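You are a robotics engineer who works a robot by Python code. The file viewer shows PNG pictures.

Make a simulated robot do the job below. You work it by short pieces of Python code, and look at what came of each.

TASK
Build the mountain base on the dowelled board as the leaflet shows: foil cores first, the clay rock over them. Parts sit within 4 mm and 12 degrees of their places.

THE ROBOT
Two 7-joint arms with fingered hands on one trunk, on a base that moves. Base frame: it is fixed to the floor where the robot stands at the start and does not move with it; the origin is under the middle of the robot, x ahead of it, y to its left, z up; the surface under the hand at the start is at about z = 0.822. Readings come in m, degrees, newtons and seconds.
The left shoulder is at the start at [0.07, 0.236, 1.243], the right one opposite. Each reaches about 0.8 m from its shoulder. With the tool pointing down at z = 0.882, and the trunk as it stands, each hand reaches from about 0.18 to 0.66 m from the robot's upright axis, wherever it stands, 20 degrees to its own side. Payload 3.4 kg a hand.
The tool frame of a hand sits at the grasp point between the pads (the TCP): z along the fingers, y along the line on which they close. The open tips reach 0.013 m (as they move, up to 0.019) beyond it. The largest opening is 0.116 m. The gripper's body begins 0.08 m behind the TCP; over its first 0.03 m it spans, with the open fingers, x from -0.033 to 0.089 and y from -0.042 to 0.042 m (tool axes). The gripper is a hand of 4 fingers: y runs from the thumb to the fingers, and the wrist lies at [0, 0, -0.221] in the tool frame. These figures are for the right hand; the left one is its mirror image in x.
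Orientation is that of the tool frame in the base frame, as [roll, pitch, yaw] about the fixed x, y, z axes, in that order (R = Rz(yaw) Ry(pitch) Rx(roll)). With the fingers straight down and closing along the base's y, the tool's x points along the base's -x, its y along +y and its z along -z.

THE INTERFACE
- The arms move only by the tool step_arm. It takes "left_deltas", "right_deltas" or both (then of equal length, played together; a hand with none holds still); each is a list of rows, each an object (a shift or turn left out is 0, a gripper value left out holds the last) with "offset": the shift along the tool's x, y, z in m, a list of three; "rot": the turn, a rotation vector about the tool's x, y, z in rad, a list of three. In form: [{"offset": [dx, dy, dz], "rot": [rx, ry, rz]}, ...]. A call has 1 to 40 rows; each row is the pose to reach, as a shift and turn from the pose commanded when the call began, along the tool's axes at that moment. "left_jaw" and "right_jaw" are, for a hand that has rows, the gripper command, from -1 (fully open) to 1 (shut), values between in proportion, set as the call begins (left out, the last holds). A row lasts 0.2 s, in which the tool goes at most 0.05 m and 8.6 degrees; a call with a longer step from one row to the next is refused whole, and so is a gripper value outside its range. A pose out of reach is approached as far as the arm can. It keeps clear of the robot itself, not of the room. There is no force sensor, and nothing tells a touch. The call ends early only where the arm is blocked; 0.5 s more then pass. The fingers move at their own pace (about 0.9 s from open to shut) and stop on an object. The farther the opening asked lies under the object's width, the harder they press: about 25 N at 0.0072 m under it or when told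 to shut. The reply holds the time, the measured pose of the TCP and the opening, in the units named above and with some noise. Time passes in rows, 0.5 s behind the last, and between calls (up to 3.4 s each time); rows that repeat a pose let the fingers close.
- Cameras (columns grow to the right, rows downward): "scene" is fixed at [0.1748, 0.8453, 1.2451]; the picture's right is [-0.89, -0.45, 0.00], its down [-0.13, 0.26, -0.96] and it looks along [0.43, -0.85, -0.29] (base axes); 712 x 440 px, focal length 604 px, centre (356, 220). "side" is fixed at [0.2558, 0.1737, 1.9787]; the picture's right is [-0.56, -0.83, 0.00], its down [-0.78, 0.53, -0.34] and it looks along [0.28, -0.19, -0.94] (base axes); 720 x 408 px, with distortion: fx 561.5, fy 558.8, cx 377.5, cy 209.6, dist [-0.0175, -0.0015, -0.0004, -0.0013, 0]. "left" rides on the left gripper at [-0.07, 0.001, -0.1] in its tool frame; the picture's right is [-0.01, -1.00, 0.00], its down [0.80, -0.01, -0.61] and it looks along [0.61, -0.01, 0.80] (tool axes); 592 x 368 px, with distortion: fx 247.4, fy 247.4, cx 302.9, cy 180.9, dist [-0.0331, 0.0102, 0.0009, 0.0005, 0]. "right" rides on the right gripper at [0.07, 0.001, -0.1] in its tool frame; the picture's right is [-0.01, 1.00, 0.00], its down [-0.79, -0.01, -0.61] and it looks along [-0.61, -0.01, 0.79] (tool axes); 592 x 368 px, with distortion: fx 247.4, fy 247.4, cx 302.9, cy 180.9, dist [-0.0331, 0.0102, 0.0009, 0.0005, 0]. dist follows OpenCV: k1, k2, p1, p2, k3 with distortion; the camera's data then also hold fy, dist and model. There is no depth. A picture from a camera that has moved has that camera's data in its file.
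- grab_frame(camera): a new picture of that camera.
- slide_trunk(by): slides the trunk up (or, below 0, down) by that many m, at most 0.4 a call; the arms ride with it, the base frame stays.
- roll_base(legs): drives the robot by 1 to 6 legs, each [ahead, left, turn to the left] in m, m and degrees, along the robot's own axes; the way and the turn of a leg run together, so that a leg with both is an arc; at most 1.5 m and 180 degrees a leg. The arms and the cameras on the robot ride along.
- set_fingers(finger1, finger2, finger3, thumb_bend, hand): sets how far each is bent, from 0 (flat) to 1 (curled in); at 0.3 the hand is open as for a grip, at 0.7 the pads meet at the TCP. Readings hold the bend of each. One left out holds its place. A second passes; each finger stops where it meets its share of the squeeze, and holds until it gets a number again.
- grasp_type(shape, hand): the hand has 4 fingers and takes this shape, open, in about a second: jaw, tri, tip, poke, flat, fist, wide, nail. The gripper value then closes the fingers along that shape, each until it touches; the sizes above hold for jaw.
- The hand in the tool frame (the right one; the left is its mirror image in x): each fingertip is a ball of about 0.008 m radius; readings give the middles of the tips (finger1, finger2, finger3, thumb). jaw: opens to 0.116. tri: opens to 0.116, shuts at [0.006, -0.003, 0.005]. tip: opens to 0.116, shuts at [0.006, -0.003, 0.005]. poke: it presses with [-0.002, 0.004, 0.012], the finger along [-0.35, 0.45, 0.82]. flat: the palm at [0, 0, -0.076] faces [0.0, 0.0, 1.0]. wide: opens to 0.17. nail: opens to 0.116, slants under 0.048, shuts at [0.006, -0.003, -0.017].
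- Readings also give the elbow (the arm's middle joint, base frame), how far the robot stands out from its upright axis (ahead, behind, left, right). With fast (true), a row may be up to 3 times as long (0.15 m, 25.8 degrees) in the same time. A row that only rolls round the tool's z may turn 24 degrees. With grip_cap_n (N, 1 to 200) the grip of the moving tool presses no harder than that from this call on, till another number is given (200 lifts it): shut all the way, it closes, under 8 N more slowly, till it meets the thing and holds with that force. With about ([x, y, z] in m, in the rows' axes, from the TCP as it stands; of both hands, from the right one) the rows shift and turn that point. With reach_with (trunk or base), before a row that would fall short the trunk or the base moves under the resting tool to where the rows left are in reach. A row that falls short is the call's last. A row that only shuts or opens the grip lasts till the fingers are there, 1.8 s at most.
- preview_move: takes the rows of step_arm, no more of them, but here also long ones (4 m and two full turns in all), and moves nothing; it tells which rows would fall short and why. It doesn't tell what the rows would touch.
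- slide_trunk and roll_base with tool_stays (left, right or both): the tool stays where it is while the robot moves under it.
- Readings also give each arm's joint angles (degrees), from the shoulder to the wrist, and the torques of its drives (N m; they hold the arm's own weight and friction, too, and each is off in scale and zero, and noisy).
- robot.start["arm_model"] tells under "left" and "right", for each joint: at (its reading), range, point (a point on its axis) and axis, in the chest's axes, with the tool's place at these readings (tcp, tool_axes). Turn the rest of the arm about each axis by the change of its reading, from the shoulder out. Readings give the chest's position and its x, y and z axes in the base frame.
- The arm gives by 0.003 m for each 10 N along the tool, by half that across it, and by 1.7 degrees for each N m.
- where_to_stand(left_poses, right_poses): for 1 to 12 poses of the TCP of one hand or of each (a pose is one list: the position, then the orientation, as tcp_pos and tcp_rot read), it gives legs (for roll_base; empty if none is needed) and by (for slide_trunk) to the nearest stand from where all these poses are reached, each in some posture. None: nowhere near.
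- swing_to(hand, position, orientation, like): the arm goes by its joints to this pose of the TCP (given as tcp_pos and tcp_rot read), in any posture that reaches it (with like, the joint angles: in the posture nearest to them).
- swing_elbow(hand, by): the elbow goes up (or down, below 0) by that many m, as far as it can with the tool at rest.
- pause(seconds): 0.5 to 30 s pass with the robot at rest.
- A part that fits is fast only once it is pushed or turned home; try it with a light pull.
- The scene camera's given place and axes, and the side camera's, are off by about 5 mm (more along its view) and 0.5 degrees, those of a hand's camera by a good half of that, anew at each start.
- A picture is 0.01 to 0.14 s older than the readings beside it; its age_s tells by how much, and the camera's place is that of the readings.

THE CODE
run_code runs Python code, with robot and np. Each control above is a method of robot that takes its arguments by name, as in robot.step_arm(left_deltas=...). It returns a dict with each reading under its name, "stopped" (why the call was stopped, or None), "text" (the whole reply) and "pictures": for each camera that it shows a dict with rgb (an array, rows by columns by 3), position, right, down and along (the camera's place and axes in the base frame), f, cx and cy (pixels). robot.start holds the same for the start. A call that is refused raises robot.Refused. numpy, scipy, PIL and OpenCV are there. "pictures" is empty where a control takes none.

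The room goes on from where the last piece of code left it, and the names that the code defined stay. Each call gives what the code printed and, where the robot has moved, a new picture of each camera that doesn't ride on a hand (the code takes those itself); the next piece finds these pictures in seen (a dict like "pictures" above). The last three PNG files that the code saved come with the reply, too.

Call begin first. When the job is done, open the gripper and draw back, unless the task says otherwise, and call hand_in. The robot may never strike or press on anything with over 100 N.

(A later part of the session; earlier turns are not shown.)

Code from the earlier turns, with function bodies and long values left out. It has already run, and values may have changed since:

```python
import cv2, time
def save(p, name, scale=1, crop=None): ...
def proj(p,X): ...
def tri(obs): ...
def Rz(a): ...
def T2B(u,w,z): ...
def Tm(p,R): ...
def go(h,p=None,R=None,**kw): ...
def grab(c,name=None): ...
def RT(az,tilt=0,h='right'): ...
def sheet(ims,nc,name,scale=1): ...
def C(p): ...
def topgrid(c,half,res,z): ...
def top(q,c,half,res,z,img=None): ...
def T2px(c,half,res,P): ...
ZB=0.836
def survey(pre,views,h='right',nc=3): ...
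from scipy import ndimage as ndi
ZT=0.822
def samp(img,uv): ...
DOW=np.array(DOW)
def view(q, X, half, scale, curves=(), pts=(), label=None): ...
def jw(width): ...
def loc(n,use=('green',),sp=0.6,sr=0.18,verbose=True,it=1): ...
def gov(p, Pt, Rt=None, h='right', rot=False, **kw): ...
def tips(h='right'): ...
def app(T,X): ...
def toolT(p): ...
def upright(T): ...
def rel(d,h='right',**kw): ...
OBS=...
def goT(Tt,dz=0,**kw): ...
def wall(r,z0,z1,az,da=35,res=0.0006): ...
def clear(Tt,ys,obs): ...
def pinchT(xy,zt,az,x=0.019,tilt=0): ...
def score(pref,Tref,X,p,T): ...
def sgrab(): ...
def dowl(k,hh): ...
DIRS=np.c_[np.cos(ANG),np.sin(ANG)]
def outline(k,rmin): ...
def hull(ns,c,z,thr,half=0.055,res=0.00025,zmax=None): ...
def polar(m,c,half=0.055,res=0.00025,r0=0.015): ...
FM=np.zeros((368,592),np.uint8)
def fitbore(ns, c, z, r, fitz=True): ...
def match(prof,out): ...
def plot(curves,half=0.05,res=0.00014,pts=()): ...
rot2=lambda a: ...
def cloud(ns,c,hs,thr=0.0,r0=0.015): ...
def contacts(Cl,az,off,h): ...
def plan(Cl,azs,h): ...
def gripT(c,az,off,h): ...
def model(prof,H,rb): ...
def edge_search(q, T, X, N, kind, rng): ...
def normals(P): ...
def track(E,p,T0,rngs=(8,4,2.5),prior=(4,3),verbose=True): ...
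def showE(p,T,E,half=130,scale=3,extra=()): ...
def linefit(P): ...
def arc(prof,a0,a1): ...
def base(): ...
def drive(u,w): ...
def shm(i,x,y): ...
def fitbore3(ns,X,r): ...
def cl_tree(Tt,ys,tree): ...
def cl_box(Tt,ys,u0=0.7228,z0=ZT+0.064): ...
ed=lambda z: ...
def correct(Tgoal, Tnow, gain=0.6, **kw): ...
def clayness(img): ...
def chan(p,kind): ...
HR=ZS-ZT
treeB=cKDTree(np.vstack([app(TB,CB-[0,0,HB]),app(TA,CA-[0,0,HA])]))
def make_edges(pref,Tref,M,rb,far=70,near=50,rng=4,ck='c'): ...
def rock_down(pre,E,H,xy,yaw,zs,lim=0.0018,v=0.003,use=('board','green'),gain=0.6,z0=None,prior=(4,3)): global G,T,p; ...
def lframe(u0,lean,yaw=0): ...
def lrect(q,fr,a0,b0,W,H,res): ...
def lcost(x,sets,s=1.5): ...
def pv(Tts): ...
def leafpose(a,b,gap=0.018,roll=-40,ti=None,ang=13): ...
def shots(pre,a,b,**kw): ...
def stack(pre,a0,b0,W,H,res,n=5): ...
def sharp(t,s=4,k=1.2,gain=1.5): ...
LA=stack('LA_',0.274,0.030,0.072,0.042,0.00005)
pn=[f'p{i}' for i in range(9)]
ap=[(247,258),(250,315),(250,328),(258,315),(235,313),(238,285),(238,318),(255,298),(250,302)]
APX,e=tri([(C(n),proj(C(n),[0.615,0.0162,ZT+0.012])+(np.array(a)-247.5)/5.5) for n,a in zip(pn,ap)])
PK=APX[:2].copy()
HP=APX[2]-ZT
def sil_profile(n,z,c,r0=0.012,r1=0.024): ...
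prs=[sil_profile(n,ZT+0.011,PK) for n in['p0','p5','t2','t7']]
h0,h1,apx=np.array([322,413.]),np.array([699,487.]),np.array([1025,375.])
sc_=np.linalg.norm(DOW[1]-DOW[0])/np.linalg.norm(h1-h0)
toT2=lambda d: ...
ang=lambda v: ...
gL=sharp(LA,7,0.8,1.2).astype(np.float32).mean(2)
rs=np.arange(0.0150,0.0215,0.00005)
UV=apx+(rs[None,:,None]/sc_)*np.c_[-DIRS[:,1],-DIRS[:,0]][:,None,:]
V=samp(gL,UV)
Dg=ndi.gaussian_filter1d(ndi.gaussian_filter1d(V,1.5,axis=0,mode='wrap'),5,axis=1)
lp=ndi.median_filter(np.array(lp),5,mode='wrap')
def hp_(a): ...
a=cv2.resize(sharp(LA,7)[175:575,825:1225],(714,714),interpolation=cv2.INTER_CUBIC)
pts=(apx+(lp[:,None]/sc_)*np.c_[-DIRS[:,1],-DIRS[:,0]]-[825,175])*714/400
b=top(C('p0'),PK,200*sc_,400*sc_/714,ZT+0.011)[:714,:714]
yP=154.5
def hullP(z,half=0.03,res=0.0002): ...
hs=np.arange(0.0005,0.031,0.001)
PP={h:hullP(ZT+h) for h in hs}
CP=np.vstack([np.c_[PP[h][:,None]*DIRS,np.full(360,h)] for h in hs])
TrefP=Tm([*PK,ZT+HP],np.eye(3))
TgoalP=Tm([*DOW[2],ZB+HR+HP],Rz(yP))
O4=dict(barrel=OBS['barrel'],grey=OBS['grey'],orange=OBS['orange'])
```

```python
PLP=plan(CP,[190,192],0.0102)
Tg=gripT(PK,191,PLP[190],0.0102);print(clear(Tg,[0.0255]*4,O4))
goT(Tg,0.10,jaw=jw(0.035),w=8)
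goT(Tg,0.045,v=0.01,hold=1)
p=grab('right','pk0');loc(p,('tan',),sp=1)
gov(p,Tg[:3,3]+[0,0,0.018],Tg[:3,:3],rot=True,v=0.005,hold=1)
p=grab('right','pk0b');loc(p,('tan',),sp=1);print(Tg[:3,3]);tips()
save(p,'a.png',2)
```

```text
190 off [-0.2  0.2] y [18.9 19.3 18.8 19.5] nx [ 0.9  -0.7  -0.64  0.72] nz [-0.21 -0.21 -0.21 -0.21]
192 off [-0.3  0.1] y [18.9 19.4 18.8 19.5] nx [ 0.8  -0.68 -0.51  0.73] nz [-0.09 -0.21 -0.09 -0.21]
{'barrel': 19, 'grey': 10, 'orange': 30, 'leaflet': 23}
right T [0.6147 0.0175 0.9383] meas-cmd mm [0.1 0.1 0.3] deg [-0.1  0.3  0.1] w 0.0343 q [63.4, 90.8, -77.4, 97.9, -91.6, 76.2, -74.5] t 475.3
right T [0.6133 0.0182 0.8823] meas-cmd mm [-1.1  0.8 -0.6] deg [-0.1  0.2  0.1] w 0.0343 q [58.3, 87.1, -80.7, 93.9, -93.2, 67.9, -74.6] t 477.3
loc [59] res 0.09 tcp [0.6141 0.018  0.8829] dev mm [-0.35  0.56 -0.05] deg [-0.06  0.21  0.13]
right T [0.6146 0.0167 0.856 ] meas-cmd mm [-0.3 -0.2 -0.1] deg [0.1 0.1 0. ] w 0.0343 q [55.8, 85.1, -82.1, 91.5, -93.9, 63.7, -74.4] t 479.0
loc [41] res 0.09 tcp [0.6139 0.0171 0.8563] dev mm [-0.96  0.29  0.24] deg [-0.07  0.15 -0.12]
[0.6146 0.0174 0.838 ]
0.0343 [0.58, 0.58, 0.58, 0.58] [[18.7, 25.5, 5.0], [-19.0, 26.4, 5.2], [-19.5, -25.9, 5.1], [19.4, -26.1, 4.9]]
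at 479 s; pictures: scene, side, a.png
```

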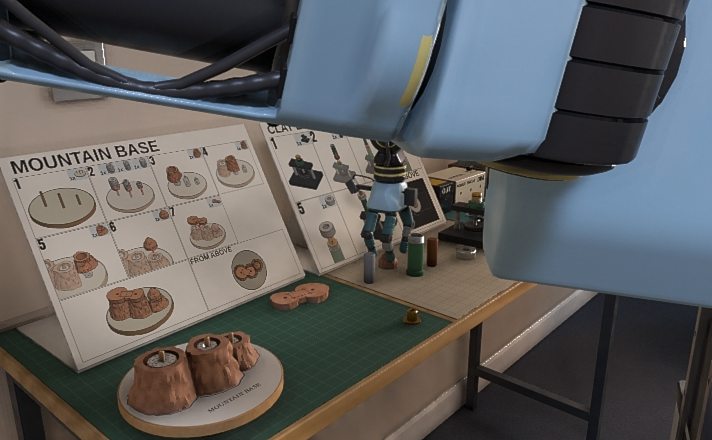

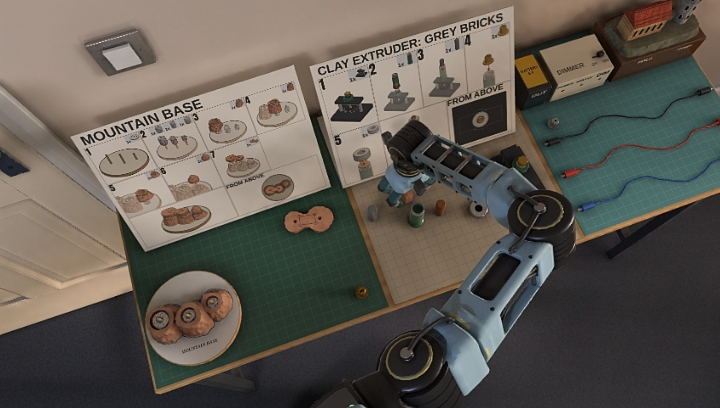

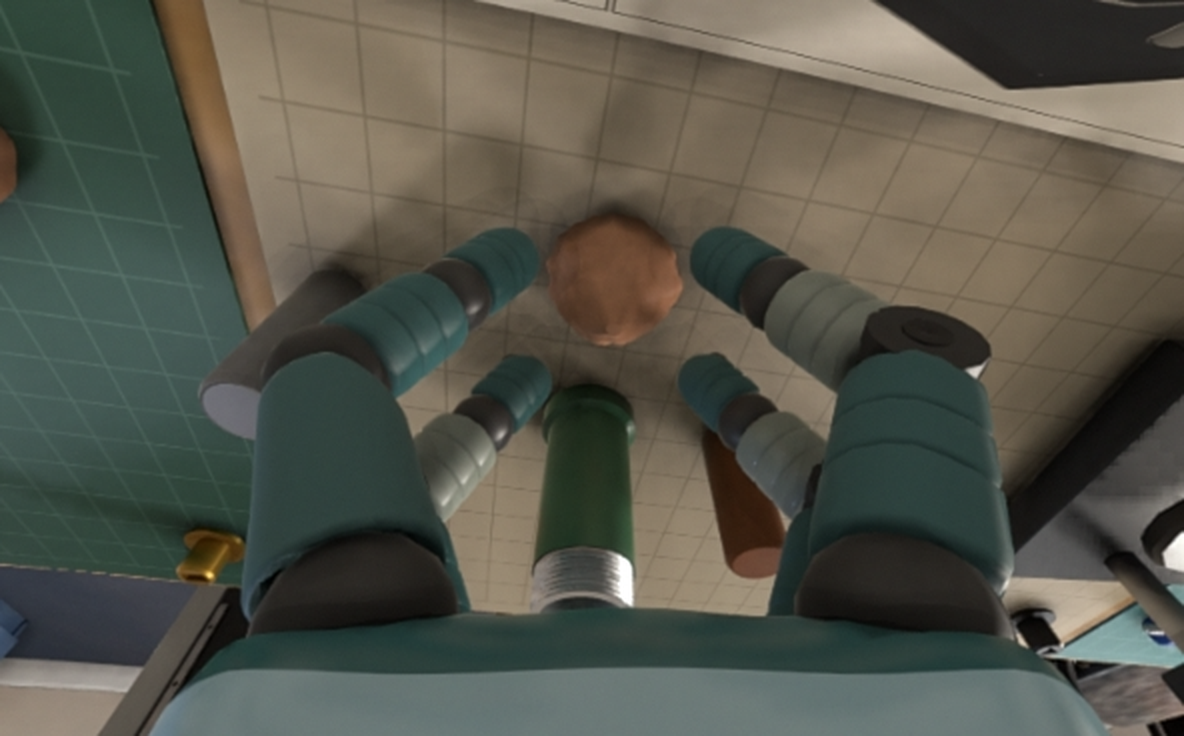

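```python
import inspect
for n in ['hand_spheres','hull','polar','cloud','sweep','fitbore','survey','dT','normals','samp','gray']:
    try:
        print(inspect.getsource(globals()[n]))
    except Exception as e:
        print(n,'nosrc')
p=grab('right','pk0c');loc(p,('tan',),sp=1);save(p,'a.png',2)
s=sgrab();save(s,'b.png',2)
print(np.round(p['Tt'],4));print(np.round(Tg,4))
print(type(PP),CP.shape)
```

```text
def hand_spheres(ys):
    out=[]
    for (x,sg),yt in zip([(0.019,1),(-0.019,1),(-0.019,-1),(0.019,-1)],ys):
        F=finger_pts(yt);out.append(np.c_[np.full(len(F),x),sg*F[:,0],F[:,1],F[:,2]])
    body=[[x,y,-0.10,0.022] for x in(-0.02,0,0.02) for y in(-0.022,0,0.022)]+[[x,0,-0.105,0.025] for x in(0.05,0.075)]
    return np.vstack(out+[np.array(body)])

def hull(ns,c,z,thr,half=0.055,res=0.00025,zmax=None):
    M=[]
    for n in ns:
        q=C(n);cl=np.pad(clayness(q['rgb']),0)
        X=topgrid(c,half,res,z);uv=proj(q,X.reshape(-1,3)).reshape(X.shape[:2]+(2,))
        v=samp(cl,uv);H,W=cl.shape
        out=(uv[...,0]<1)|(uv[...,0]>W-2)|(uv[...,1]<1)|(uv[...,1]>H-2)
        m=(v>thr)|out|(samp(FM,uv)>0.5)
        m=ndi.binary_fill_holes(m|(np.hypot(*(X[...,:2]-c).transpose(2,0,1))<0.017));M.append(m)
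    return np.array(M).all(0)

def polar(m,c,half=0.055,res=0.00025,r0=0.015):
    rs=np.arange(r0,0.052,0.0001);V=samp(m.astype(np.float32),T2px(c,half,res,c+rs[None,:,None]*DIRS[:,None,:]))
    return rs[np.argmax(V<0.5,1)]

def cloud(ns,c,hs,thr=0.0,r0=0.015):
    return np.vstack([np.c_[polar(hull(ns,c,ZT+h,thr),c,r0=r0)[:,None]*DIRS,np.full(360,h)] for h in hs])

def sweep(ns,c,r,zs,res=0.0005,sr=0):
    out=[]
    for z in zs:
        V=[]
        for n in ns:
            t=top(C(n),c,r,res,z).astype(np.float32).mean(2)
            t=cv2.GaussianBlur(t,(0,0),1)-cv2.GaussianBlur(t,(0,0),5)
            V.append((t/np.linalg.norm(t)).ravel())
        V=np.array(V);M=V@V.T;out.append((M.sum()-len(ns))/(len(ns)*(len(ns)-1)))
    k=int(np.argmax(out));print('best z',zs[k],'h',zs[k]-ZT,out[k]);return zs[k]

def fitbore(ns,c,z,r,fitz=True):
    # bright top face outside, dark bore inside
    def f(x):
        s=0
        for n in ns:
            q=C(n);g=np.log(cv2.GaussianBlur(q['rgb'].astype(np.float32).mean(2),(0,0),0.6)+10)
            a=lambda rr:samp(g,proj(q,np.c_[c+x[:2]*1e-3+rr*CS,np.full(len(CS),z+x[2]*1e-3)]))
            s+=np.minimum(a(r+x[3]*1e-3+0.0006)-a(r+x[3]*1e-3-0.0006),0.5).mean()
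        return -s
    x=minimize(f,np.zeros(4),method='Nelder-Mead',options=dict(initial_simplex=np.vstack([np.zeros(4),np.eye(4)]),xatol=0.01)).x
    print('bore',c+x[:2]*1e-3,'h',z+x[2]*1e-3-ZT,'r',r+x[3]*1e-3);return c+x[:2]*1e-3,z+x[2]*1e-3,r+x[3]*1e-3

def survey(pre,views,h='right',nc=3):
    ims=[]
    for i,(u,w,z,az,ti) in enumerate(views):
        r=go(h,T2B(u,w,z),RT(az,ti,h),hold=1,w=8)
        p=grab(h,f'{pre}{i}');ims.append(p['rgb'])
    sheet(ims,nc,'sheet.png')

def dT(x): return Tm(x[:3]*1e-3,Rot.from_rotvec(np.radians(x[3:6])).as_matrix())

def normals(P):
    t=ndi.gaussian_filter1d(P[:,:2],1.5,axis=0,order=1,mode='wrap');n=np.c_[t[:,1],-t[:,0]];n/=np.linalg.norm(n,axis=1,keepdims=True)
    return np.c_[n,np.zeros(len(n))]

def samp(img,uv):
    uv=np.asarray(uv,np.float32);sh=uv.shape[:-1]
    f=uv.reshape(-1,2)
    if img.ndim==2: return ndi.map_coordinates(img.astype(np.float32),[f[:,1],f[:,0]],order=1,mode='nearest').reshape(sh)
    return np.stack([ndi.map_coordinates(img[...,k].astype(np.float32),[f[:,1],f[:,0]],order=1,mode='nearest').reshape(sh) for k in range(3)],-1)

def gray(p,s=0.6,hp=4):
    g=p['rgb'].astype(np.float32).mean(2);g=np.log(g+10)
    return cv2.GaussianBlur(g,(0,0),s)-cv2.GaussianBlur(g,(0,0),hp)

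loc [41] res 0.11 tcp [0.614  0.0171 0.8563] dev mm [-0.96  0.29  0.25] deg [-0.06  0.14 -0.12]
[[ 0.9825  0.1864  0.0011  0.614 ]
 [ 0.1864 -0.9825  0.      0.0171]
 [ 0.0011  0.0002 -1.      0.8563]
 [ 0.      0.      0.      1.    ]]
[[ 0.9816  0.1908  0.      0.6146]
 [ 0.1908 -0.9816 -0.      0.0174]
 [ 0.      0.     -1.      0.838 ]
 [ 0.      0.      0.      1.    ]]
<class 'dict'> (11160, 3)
at 479 s; pictures: a.png, b.png
```

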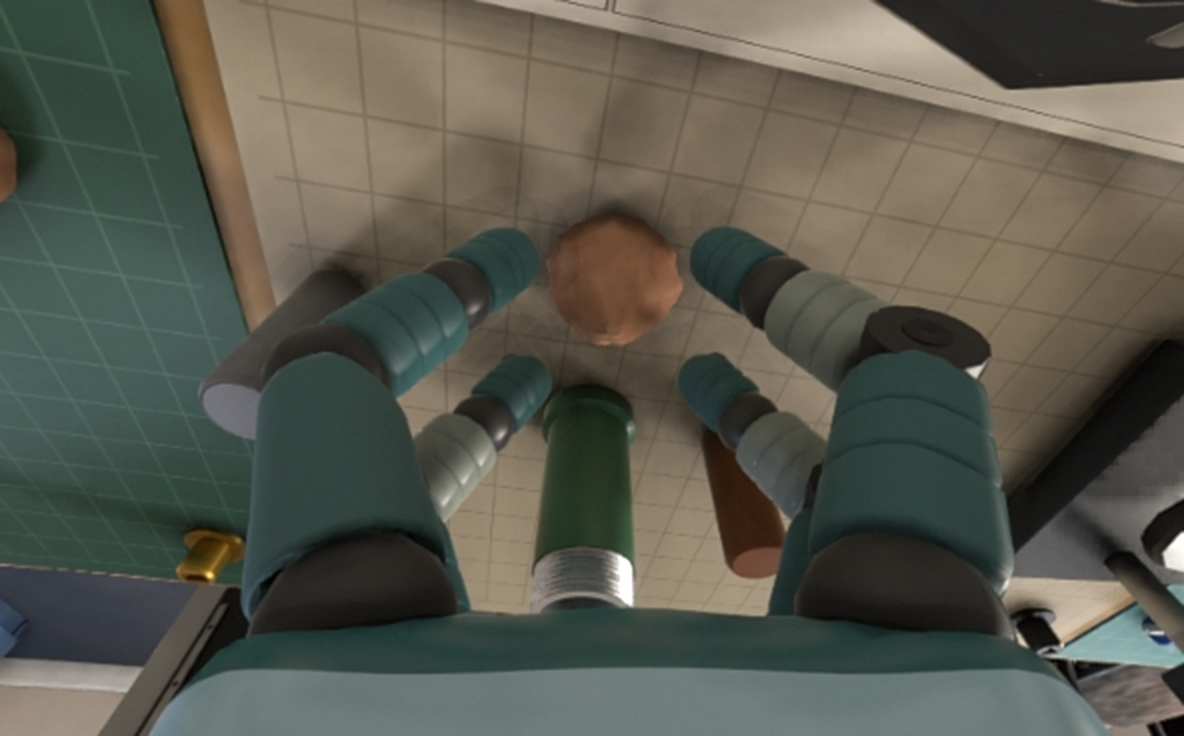

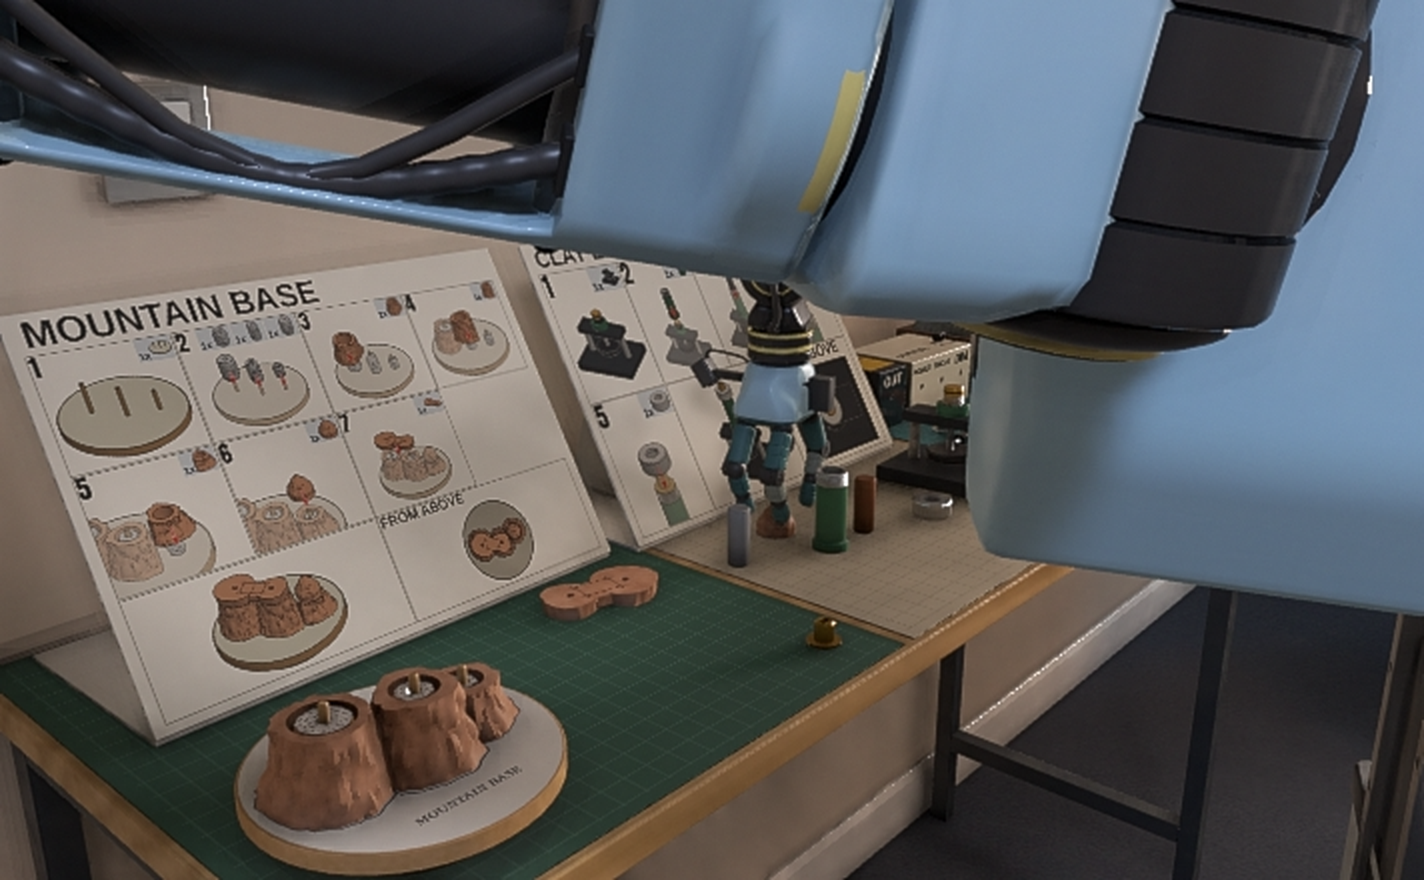

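```python
gov(p,Tg[:3,3],None,v=0.004,hold=2)
p=grab('right','pk1');loc(p,('tan',),sp=1);tips()
print('err mm',np.round((p['Tt'][:3,3]-Tg[:3,3])*1e3,2))
save(p,'a.png',2)
print(contacts(CP,191,np.array([0,0]),0.0102))
```

```text
right T [0.6157 0.0169 0.8371] meas-cmd mm [ 0.1 -0.1 -0.6] deg [ 0.1  0.  -0. ] w 0.0343 q [54.3, 82.9, -82.9, 88.9, -94.3, 61.3, -74.7] t 480.4
loc [32] res 0.12 tcp [0.6157 0.0176 0.8376] dev mm [ 0.05  0.5  -0.12] deg [-0.03  0.07 -0.15]
0.0343 [0.58, 0.58, 0.58, 0.58] [[18.7, 25.5, 5.0], [-19.0, 26.4, 5.2], [-19.5, -25.9, 5.1], [19.4, -26.1, 4.9]]
err mm [ 1.05  0.23 -0.44]
[[ 0.0187  0.8025  0.5901 -0.0875]
 [ 0.0198 -0.6731  0.7084 -0.2125]
 [ 0.0188 -0.5461 -0.8103 -0.2125]
 [ 0.0191  0.7165 -0.6644 -0.2125]]
at 480 s; pictures: scene, side, a.png
```

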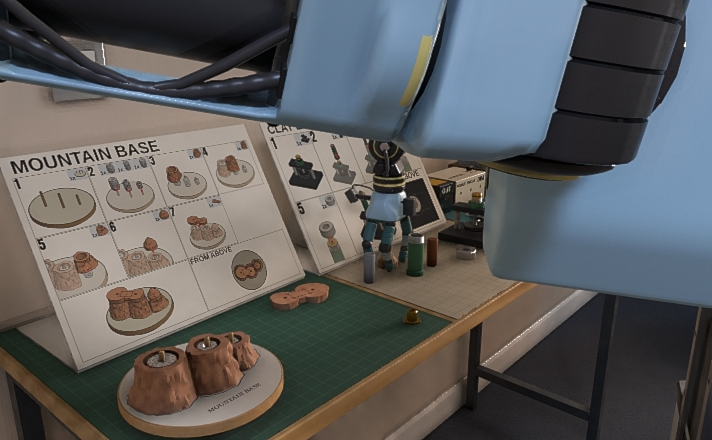

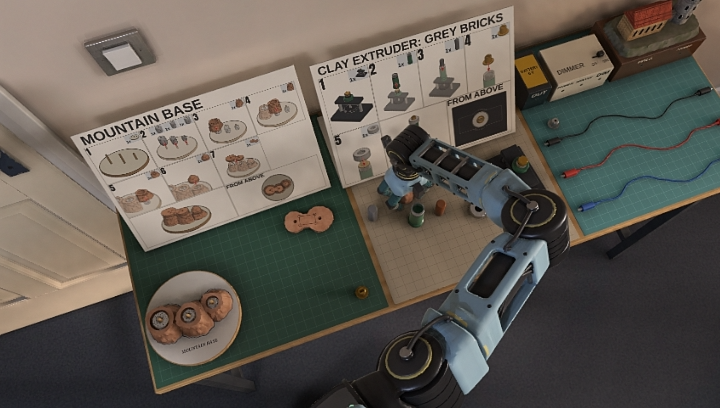

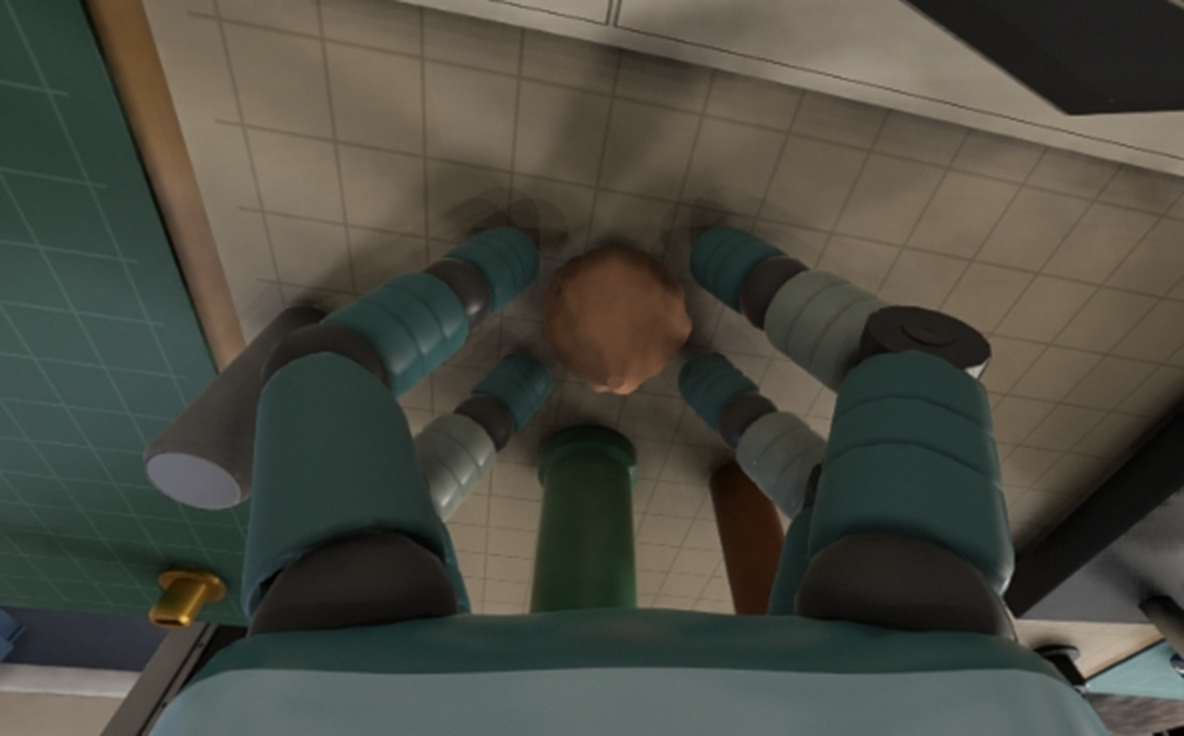

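```python
rel([-0.0007,-0.0001,0.0002],hold=2,quiet=True)
p=grab('right','pk1');loc(p,('tan',),sp=1)
print('err mm',np.round((p['Tt'][:3,3]-Tg[:3,3])*1e3,2))
pref=p
go('right',None,None,jaw=1,hold=8,grip_cap_n=7);tips()
p=grab('right','pk2');loc(p,('tan',),sp=1)
sheet([view(C(q),np.array([*PK,ZT+0.015]),70,5,pts=[np.array([*PK,ZT+HP])]) for q in(pref,p)],2,'a.png')
```

```text
loc [33] res 0.12 tcp [0.6144 0.0174 0.8377] dev mm [-0.48  0.27 -0.14] deg [-0.09  0.08 -0.12]
err mm [-0.18  0.02 -0.31]
right T [0.6156 0.0179 0.837 ] meas-cmd mm [ 0.6  0.8 -0.7] deg [0.  0.1 0.1] w 0.0157 q [54.2, 83.1, -82.9, 89.1, -94.3, 61.2, -74.7] t 484.0
0.0157 [0.65, 0.65, 0.65, 0.64] [[19.1, 14.7, 4.7], [-18.3, 15.7, 4.7], [-19.4, -15.4, 4.5], [19.0, -15.5, 4.2]]
loc [29] res 0.12 tcp [0.6148 0.0174 0.8377] dev mm [-0.12  0.23 -0.04] deg [-0.08  0.06 -0.14]
at 484 s; pictures: scene, side, a.png
```

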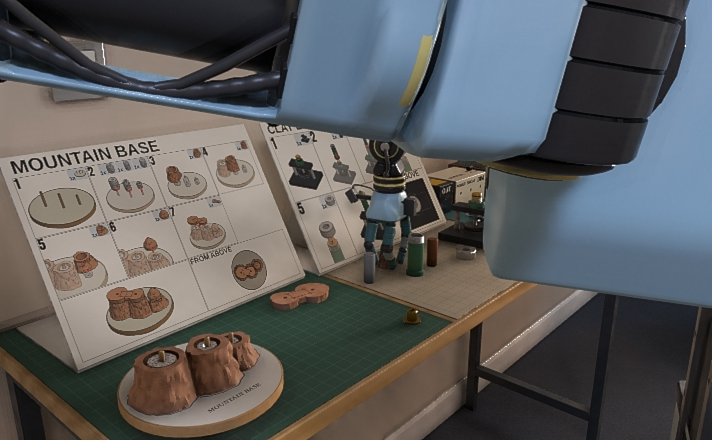

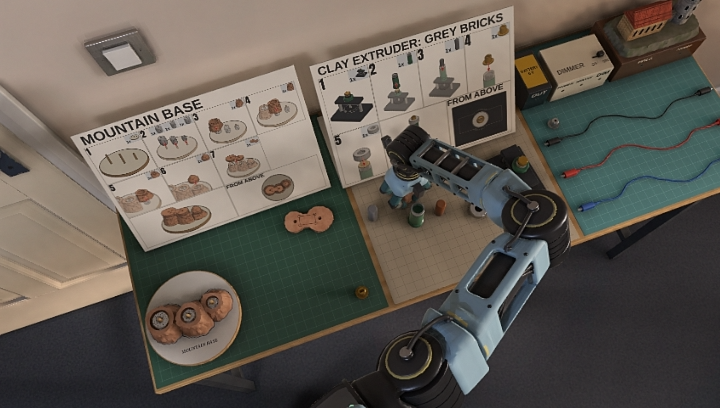

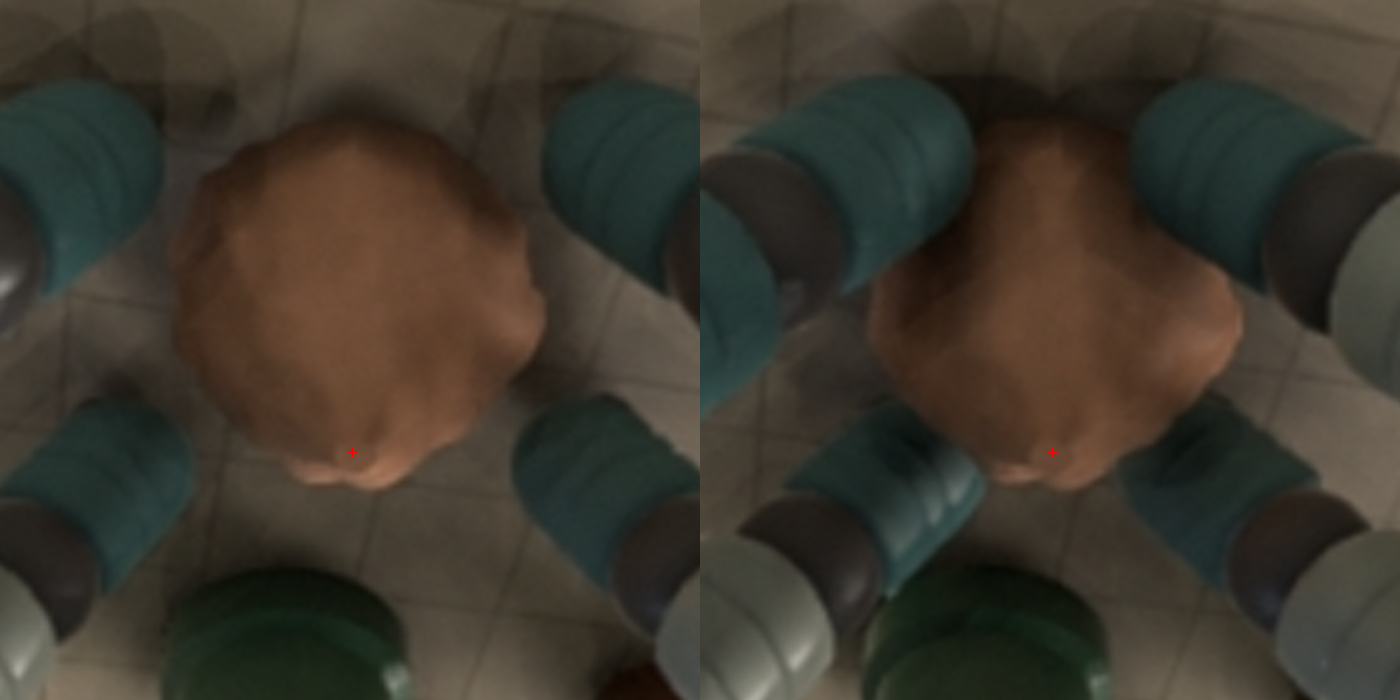

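```python
pg=p
G=np.linalg.inv(toolT(p))@TrefP
rel([0,0,0.010],v=0.003,hold=2);tips()
p=grab('right','pk3');loc(p,('tan',),sp=1)
sheet([view(C(q),app(toolT(q)@G,[0,0,-0.016]),70,5,pts=[app(toolT(q)@G,[0,0,0])]) for q in(pg,p)],2,'a.png')
```

```text
right T [0.6149 0.0172 0.8476] meas-cmd mm [ 0.1 -0.  -0.1] deg [-0. -0.  0.] w 0.0157 q [54.8, 84.1, -82.2, 90.3, -94.2, 62.5, -74.5] t 485.3
0.0157 [0.65, 0.65, 0.65, 0.64] [[19.1, 14.7, 4.7], [-18.3, 15.7, 4.7], [-19.4, -15.4, 4.5], [19.0, -15.5, 4.2]]
loc [36] res 0.09 tcp [0.6147 0.0173 0.8472] dev mm [-0.21  0.08 -0.55] deg [-0.07  0.08 -0.16]
at 485 s; pictures: scene, side, a.png
```

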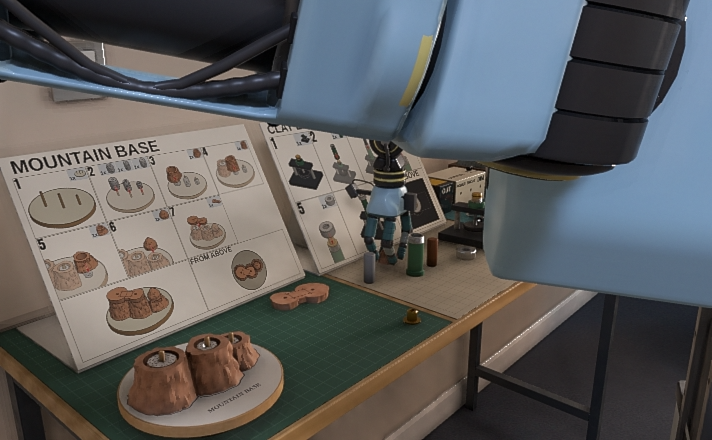

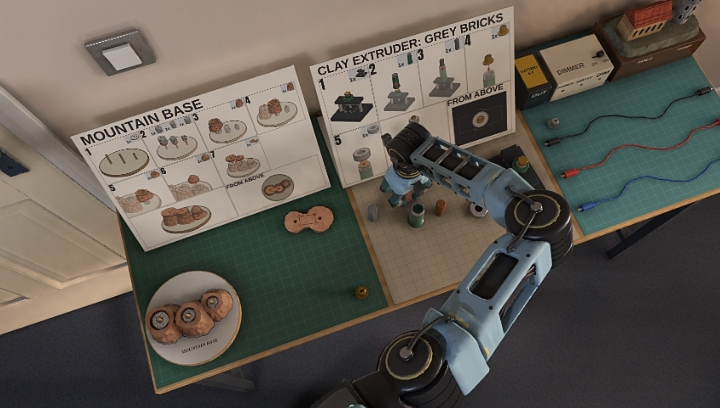

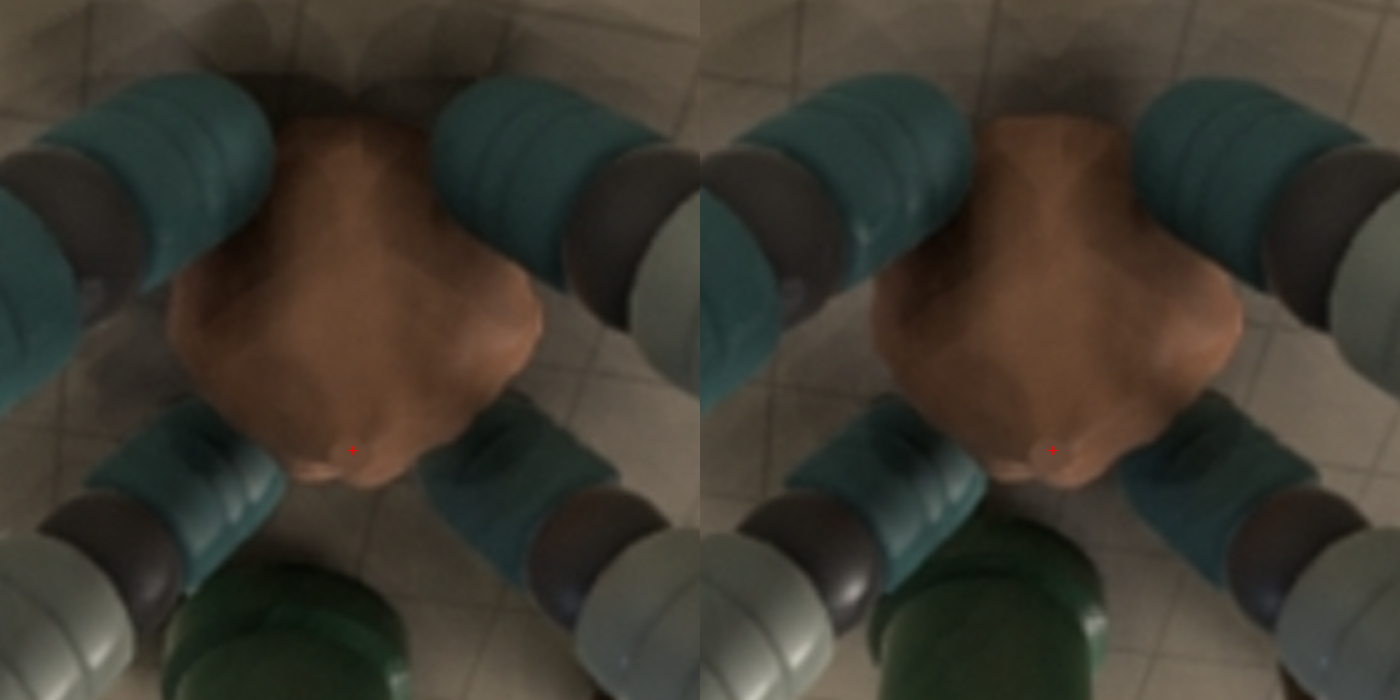

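```python
rel([0,0,0.10],v=0.01,hold=1)
go('right',T2B(0.60,0.15,0.955),None,v=0.02,hold=0)
go('right',T2B(0.53,0.32,0.94),None,v=0.02,hold=1)
go('right',T2B(0.53,0.32,0.86),None,v=0.012,hold=2);tips()
p=grab('right','pk4');loc(p,('green',),sp=1)
sheet([view(C(q),app(toolT(q)@G,[0,0,-0.016]),70,5,pts=[app(toolT(q)@G,[0,0,0])]) for q in(pg,p)],2,'a.png');save(p,'b.png',2)
```

```text
right T [0.6137 0.0166 0.9484] meas-cmd mm [-1.  -0.6  0.7] deg [0.1 0.  0. ] w 0.0157 q [61.1, 91.8, -73.7, 98.8, -91.3, 77.0, -74.1] t 487.8
right T [0.5985 0.1496 0.9565] meas-cmd mm [-1.3 -0.4  1.3] deg [-0.  0.  0.] w 0.0158 q [62.0, 79.1, -70.3, 110.2, -97.8, 84.2, -50.9] t 489.7
right T [0.5313 0.3196 0.94  ] meas-cmd mm [ 1.1 -0.4 -0. ] deg [-0.  -0.   0.1] w 0.0178 q [65.1, 54.0, -76.6, 117.0, -106.3, 90.2, -20.3] t 493.5
right T [0.5301 0.3204 0.86  ] meas-cmd mm [0.1 0.4 0. ] deg [-0.  -0.   0.1] w 0.0174 q [57.8, 51.5, -81.6, 110.6, -115.0, 81.1, -21.9] t 495.9
0.0174 [0.66, 0.66, 0.66, 0.64] [[19.4, 14.4, 3.6], [-19.2, 14.5, 4.7], [-18.4, -15.6, 4.1], [19.0, -15.5, 4.2]]
loc [56] res 0.06 tcp [0.53   0.3194 0.8596] dev mm [ 0.11 -0.57 -0.34] deg [-0.13  0.05 -0.09]
at 496 s; pictures: scene, side, a.png, b.png
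```

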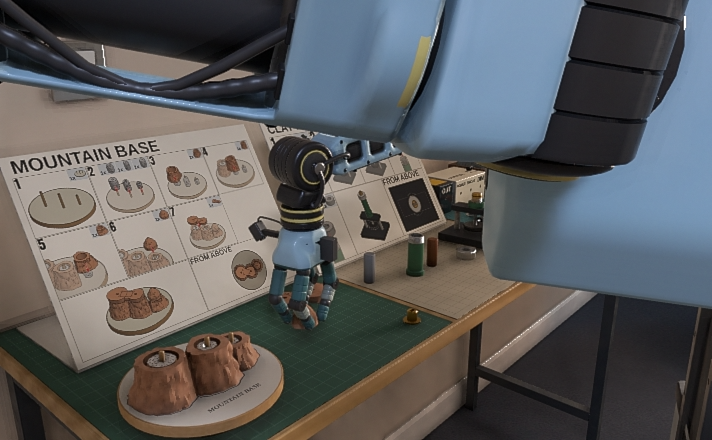

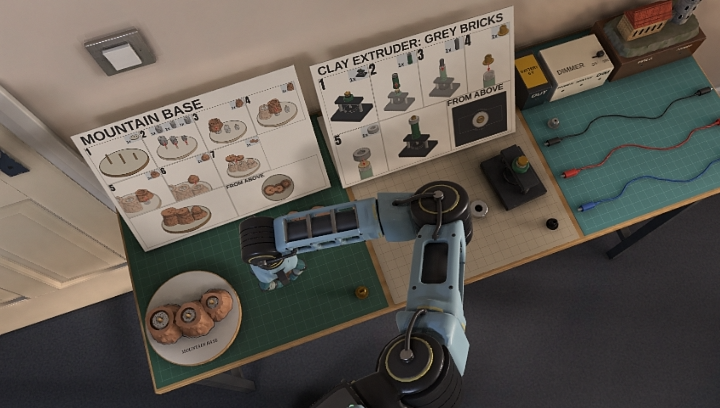

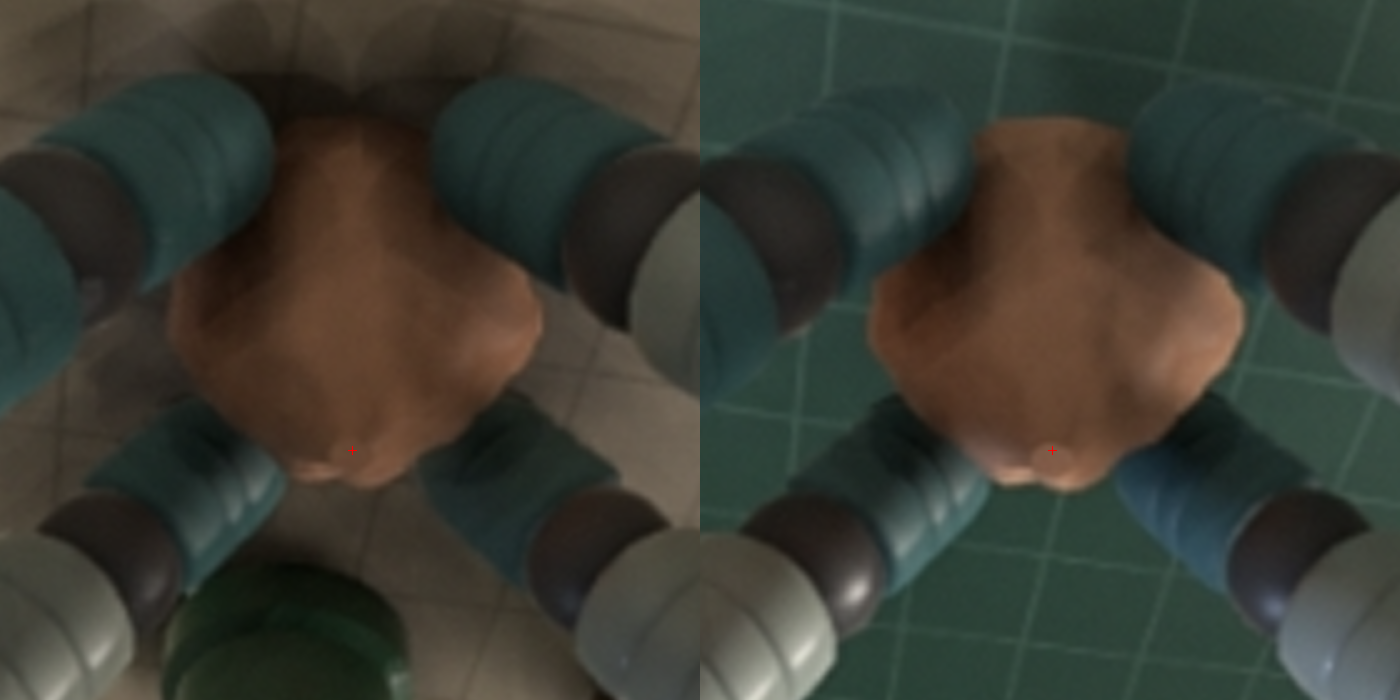

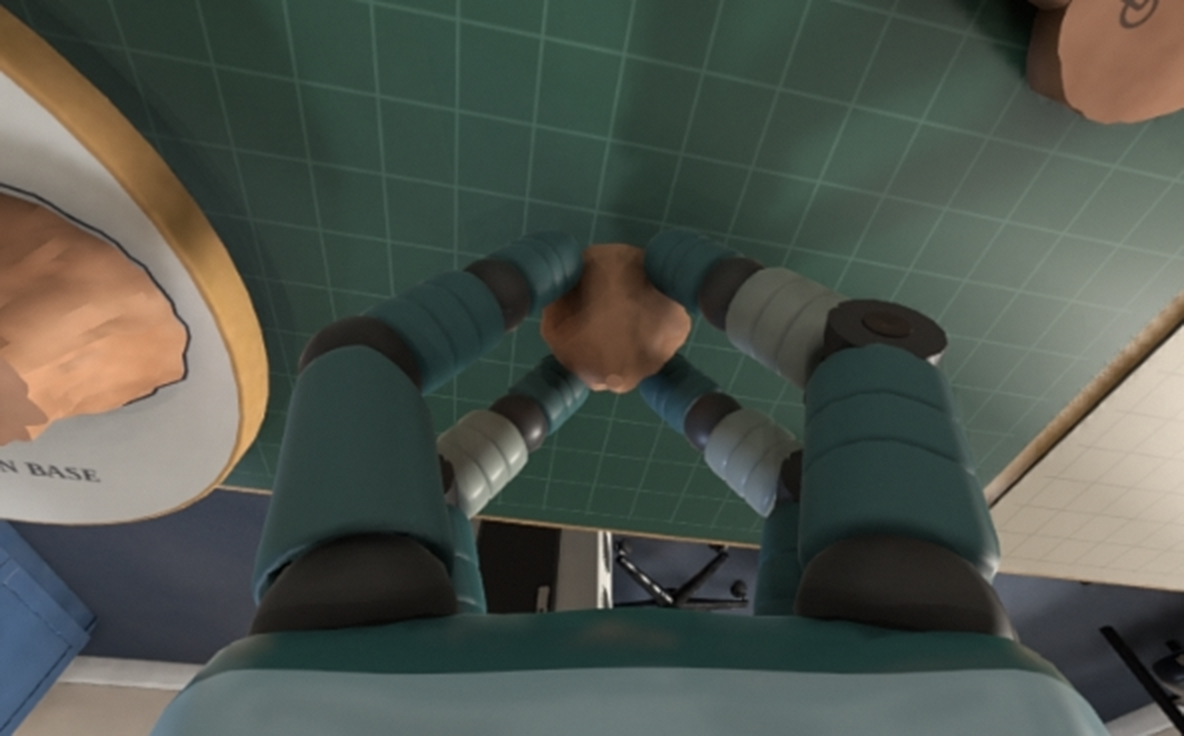

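```python
gov(p,[0.53,0.32,0.8415],None,v=0.005,hold=1)
p=grab('right','pk5');loc(p,('green',),sp=1)
gov(p,[0.53,0.32,0.8376],None,v=0.002,hold=2)
p=grab('right','pk6');loc(p,('green',),sp=1);p6=p
go('right',None,None,jaw=jw(0.042),hold=6);tips()
p=grab('right','pk7');loc(p,('green',),sp=1)
TP=toolT(p6)@G;print(TP[:3,3],upright(TP))
sheet([view(C(q),app(TP,[0,0,-0.016]),70,5,pts=[app(TP,[0,0,0])]) for q in(p6,p)],2,'a.png')
```

```text
right T [0.5312 0.3204 0.8407] meas-cmd mm [ 1.1 -0.1 -1. ] deg [-0.   0.   0.1] w 0.0174 q [56.3, 50.4, -82.6, 108.4, -116.7, 79.0, -22.3] t 497.4
loc [51] res 0.07 tcp [0.5306 0.3201 0.8416] dev mm [ 0.6  -0.48 -0.11] deg [-0.12  0.06 -0.08]
right T [0.5277 0.3206 0.8377] meas-cmd mm [-1.4  0.1 -0. ] deg [-0.   0.1  0. ] w 0.0172 q [55.9, 50.2, -82.9, 108.1, -117.1, 78.6, -22.2] t 498.6
loc [53] res 0.07 tcp [0.5293 0.3203 0.8372] dev mm [ 0.13 -0.23 -0.52] deg [-0.13  0.05 -0.12]
right T [0.528  0.3204 0.8382] meas-cmd mm [-1.1 -0.   0.5] deg [-0. -0. -0.] w 0.0418 q [55.9, 50.2, -82.8, 108.1, -117.1, 78.6, -22.3] t 501.0
0.0418 [0.56, 0.56, 0.55, 0.56] [[19.0, 28.5, 5.4], [-19.1, 29.1, 4.3], [-18.9, -28.4, 4.7], [19.6, -29.5, 4.2]]
loc [49] res 0.08 tcp [0.5295 0.32   0.8377] dev mm [ 0.5  -0.43 -0.03] deg [-0.14  0.02 -0.14]
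[0.5292 0.3205 0.8537] 0.049149267541694526
at 501 s; pictures: scene, side, a.png
```

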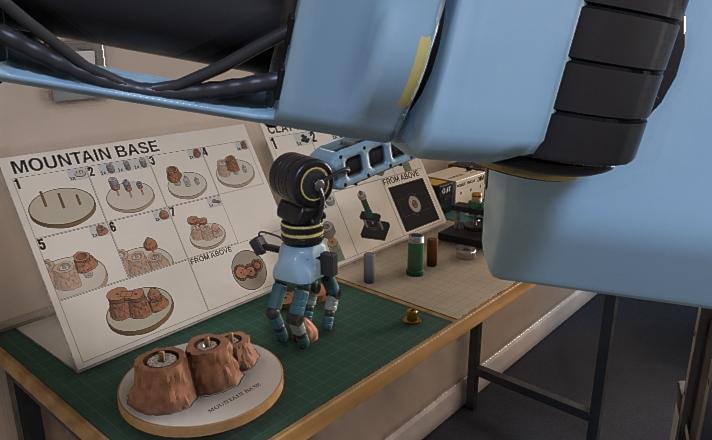

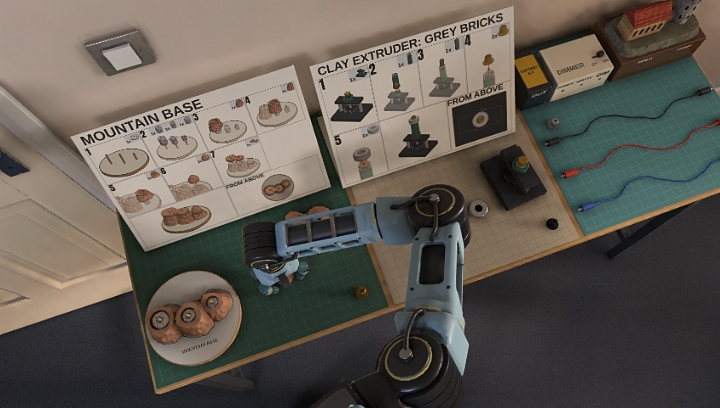

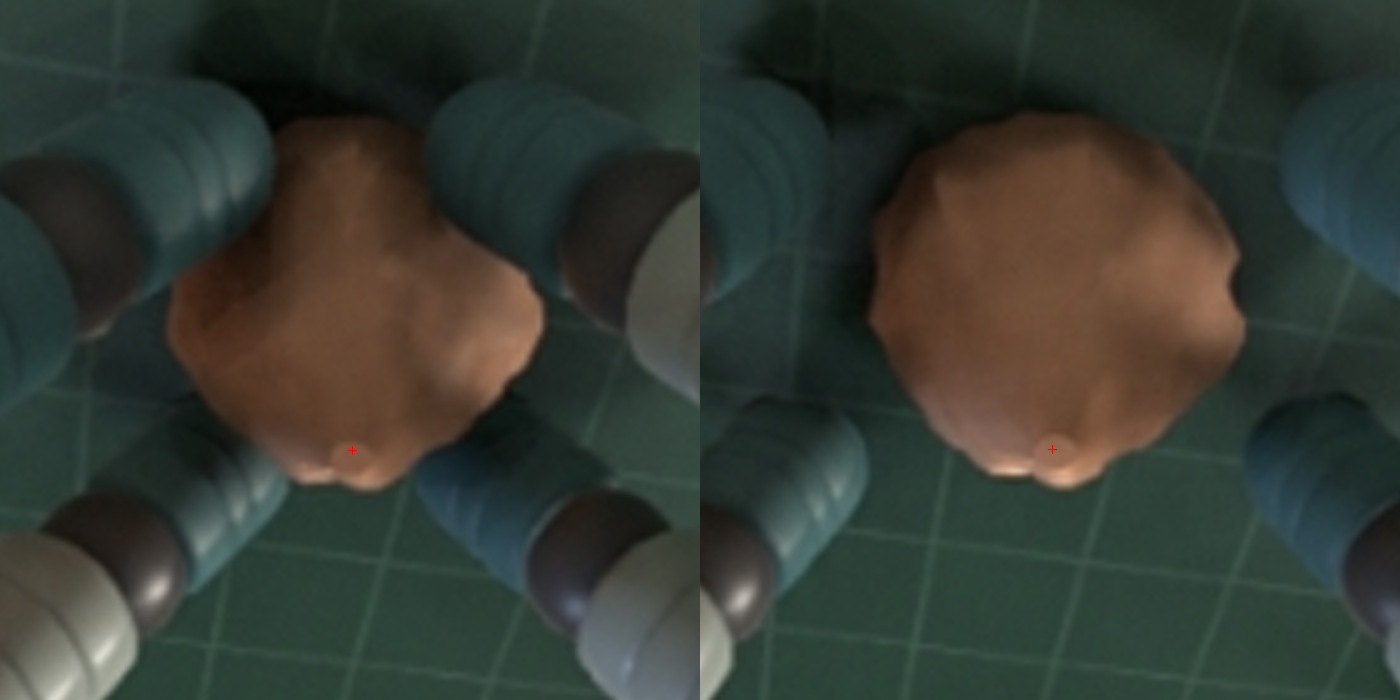

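```python
rel([0,0,0.04],v=0.008,hold=0,quiet=True)
ims=[]
for i,az in enumerate([191,236,281,146,101,56,11]):
    go('right',T2B(0.5292,0.3205,0.876),RT(az),w=8,hold=2,jaw=jw(0.06),quiet=True)
    q=grab('right',f'pq{i}');loc(q,('green',),sp=1)
    ims.append(view(C(q),app(TP,[0,0,-0.016]),45,4.5,pts=[app(TP,[0,0,0])],label=str(az)))
sheet(ims,4,'a.png')
```

```text
loc [68] res 0.06 tcp [0.5303 0.3202 0.8758] dev mm [ 0.94 -0.28 -0.3 ] deg [-0.07 -0.13 -0.24]
loc [76] res 0.05 tcp [0.5296 0.3205 0.8754] dev mm [ 0.31 -0.07 -0.45] deg [-0.23 -0.02 -0.18]
loc [79] res 0.07 tcp [0.5296 0.3196 0.876 ] dev mm [ 0.35 -0.8  -0.05] deg [-0.29 -0.02  0.16]
loc [104] res 0.05 tcp [0.5296 0.3198 0.8752] dev mm [ 0.38 -0.68 -0.74] deg [-0.07  0.15 -0.21]
loc [69] res 0.05 tcp [0.5296 0.3202 0.8753] dev mm [ 0.4  -0.3  -0.61] deg [-0.    0.12  0.07]
loc [95] res 0.06 tcp [0.5293 0.3202 0.8758] dev mm [ 0.13 -0.22 -0.21] deg [0.07 0.04 0.11]
loc [96] res 0.06 tcp [0.5295 0.3205 0.876 ] dev mm [ 0.34  0.02 -0.09] deg [-0.1  -0.13 -0.21]
at 516 s; pictures: scene, side, a.png
```

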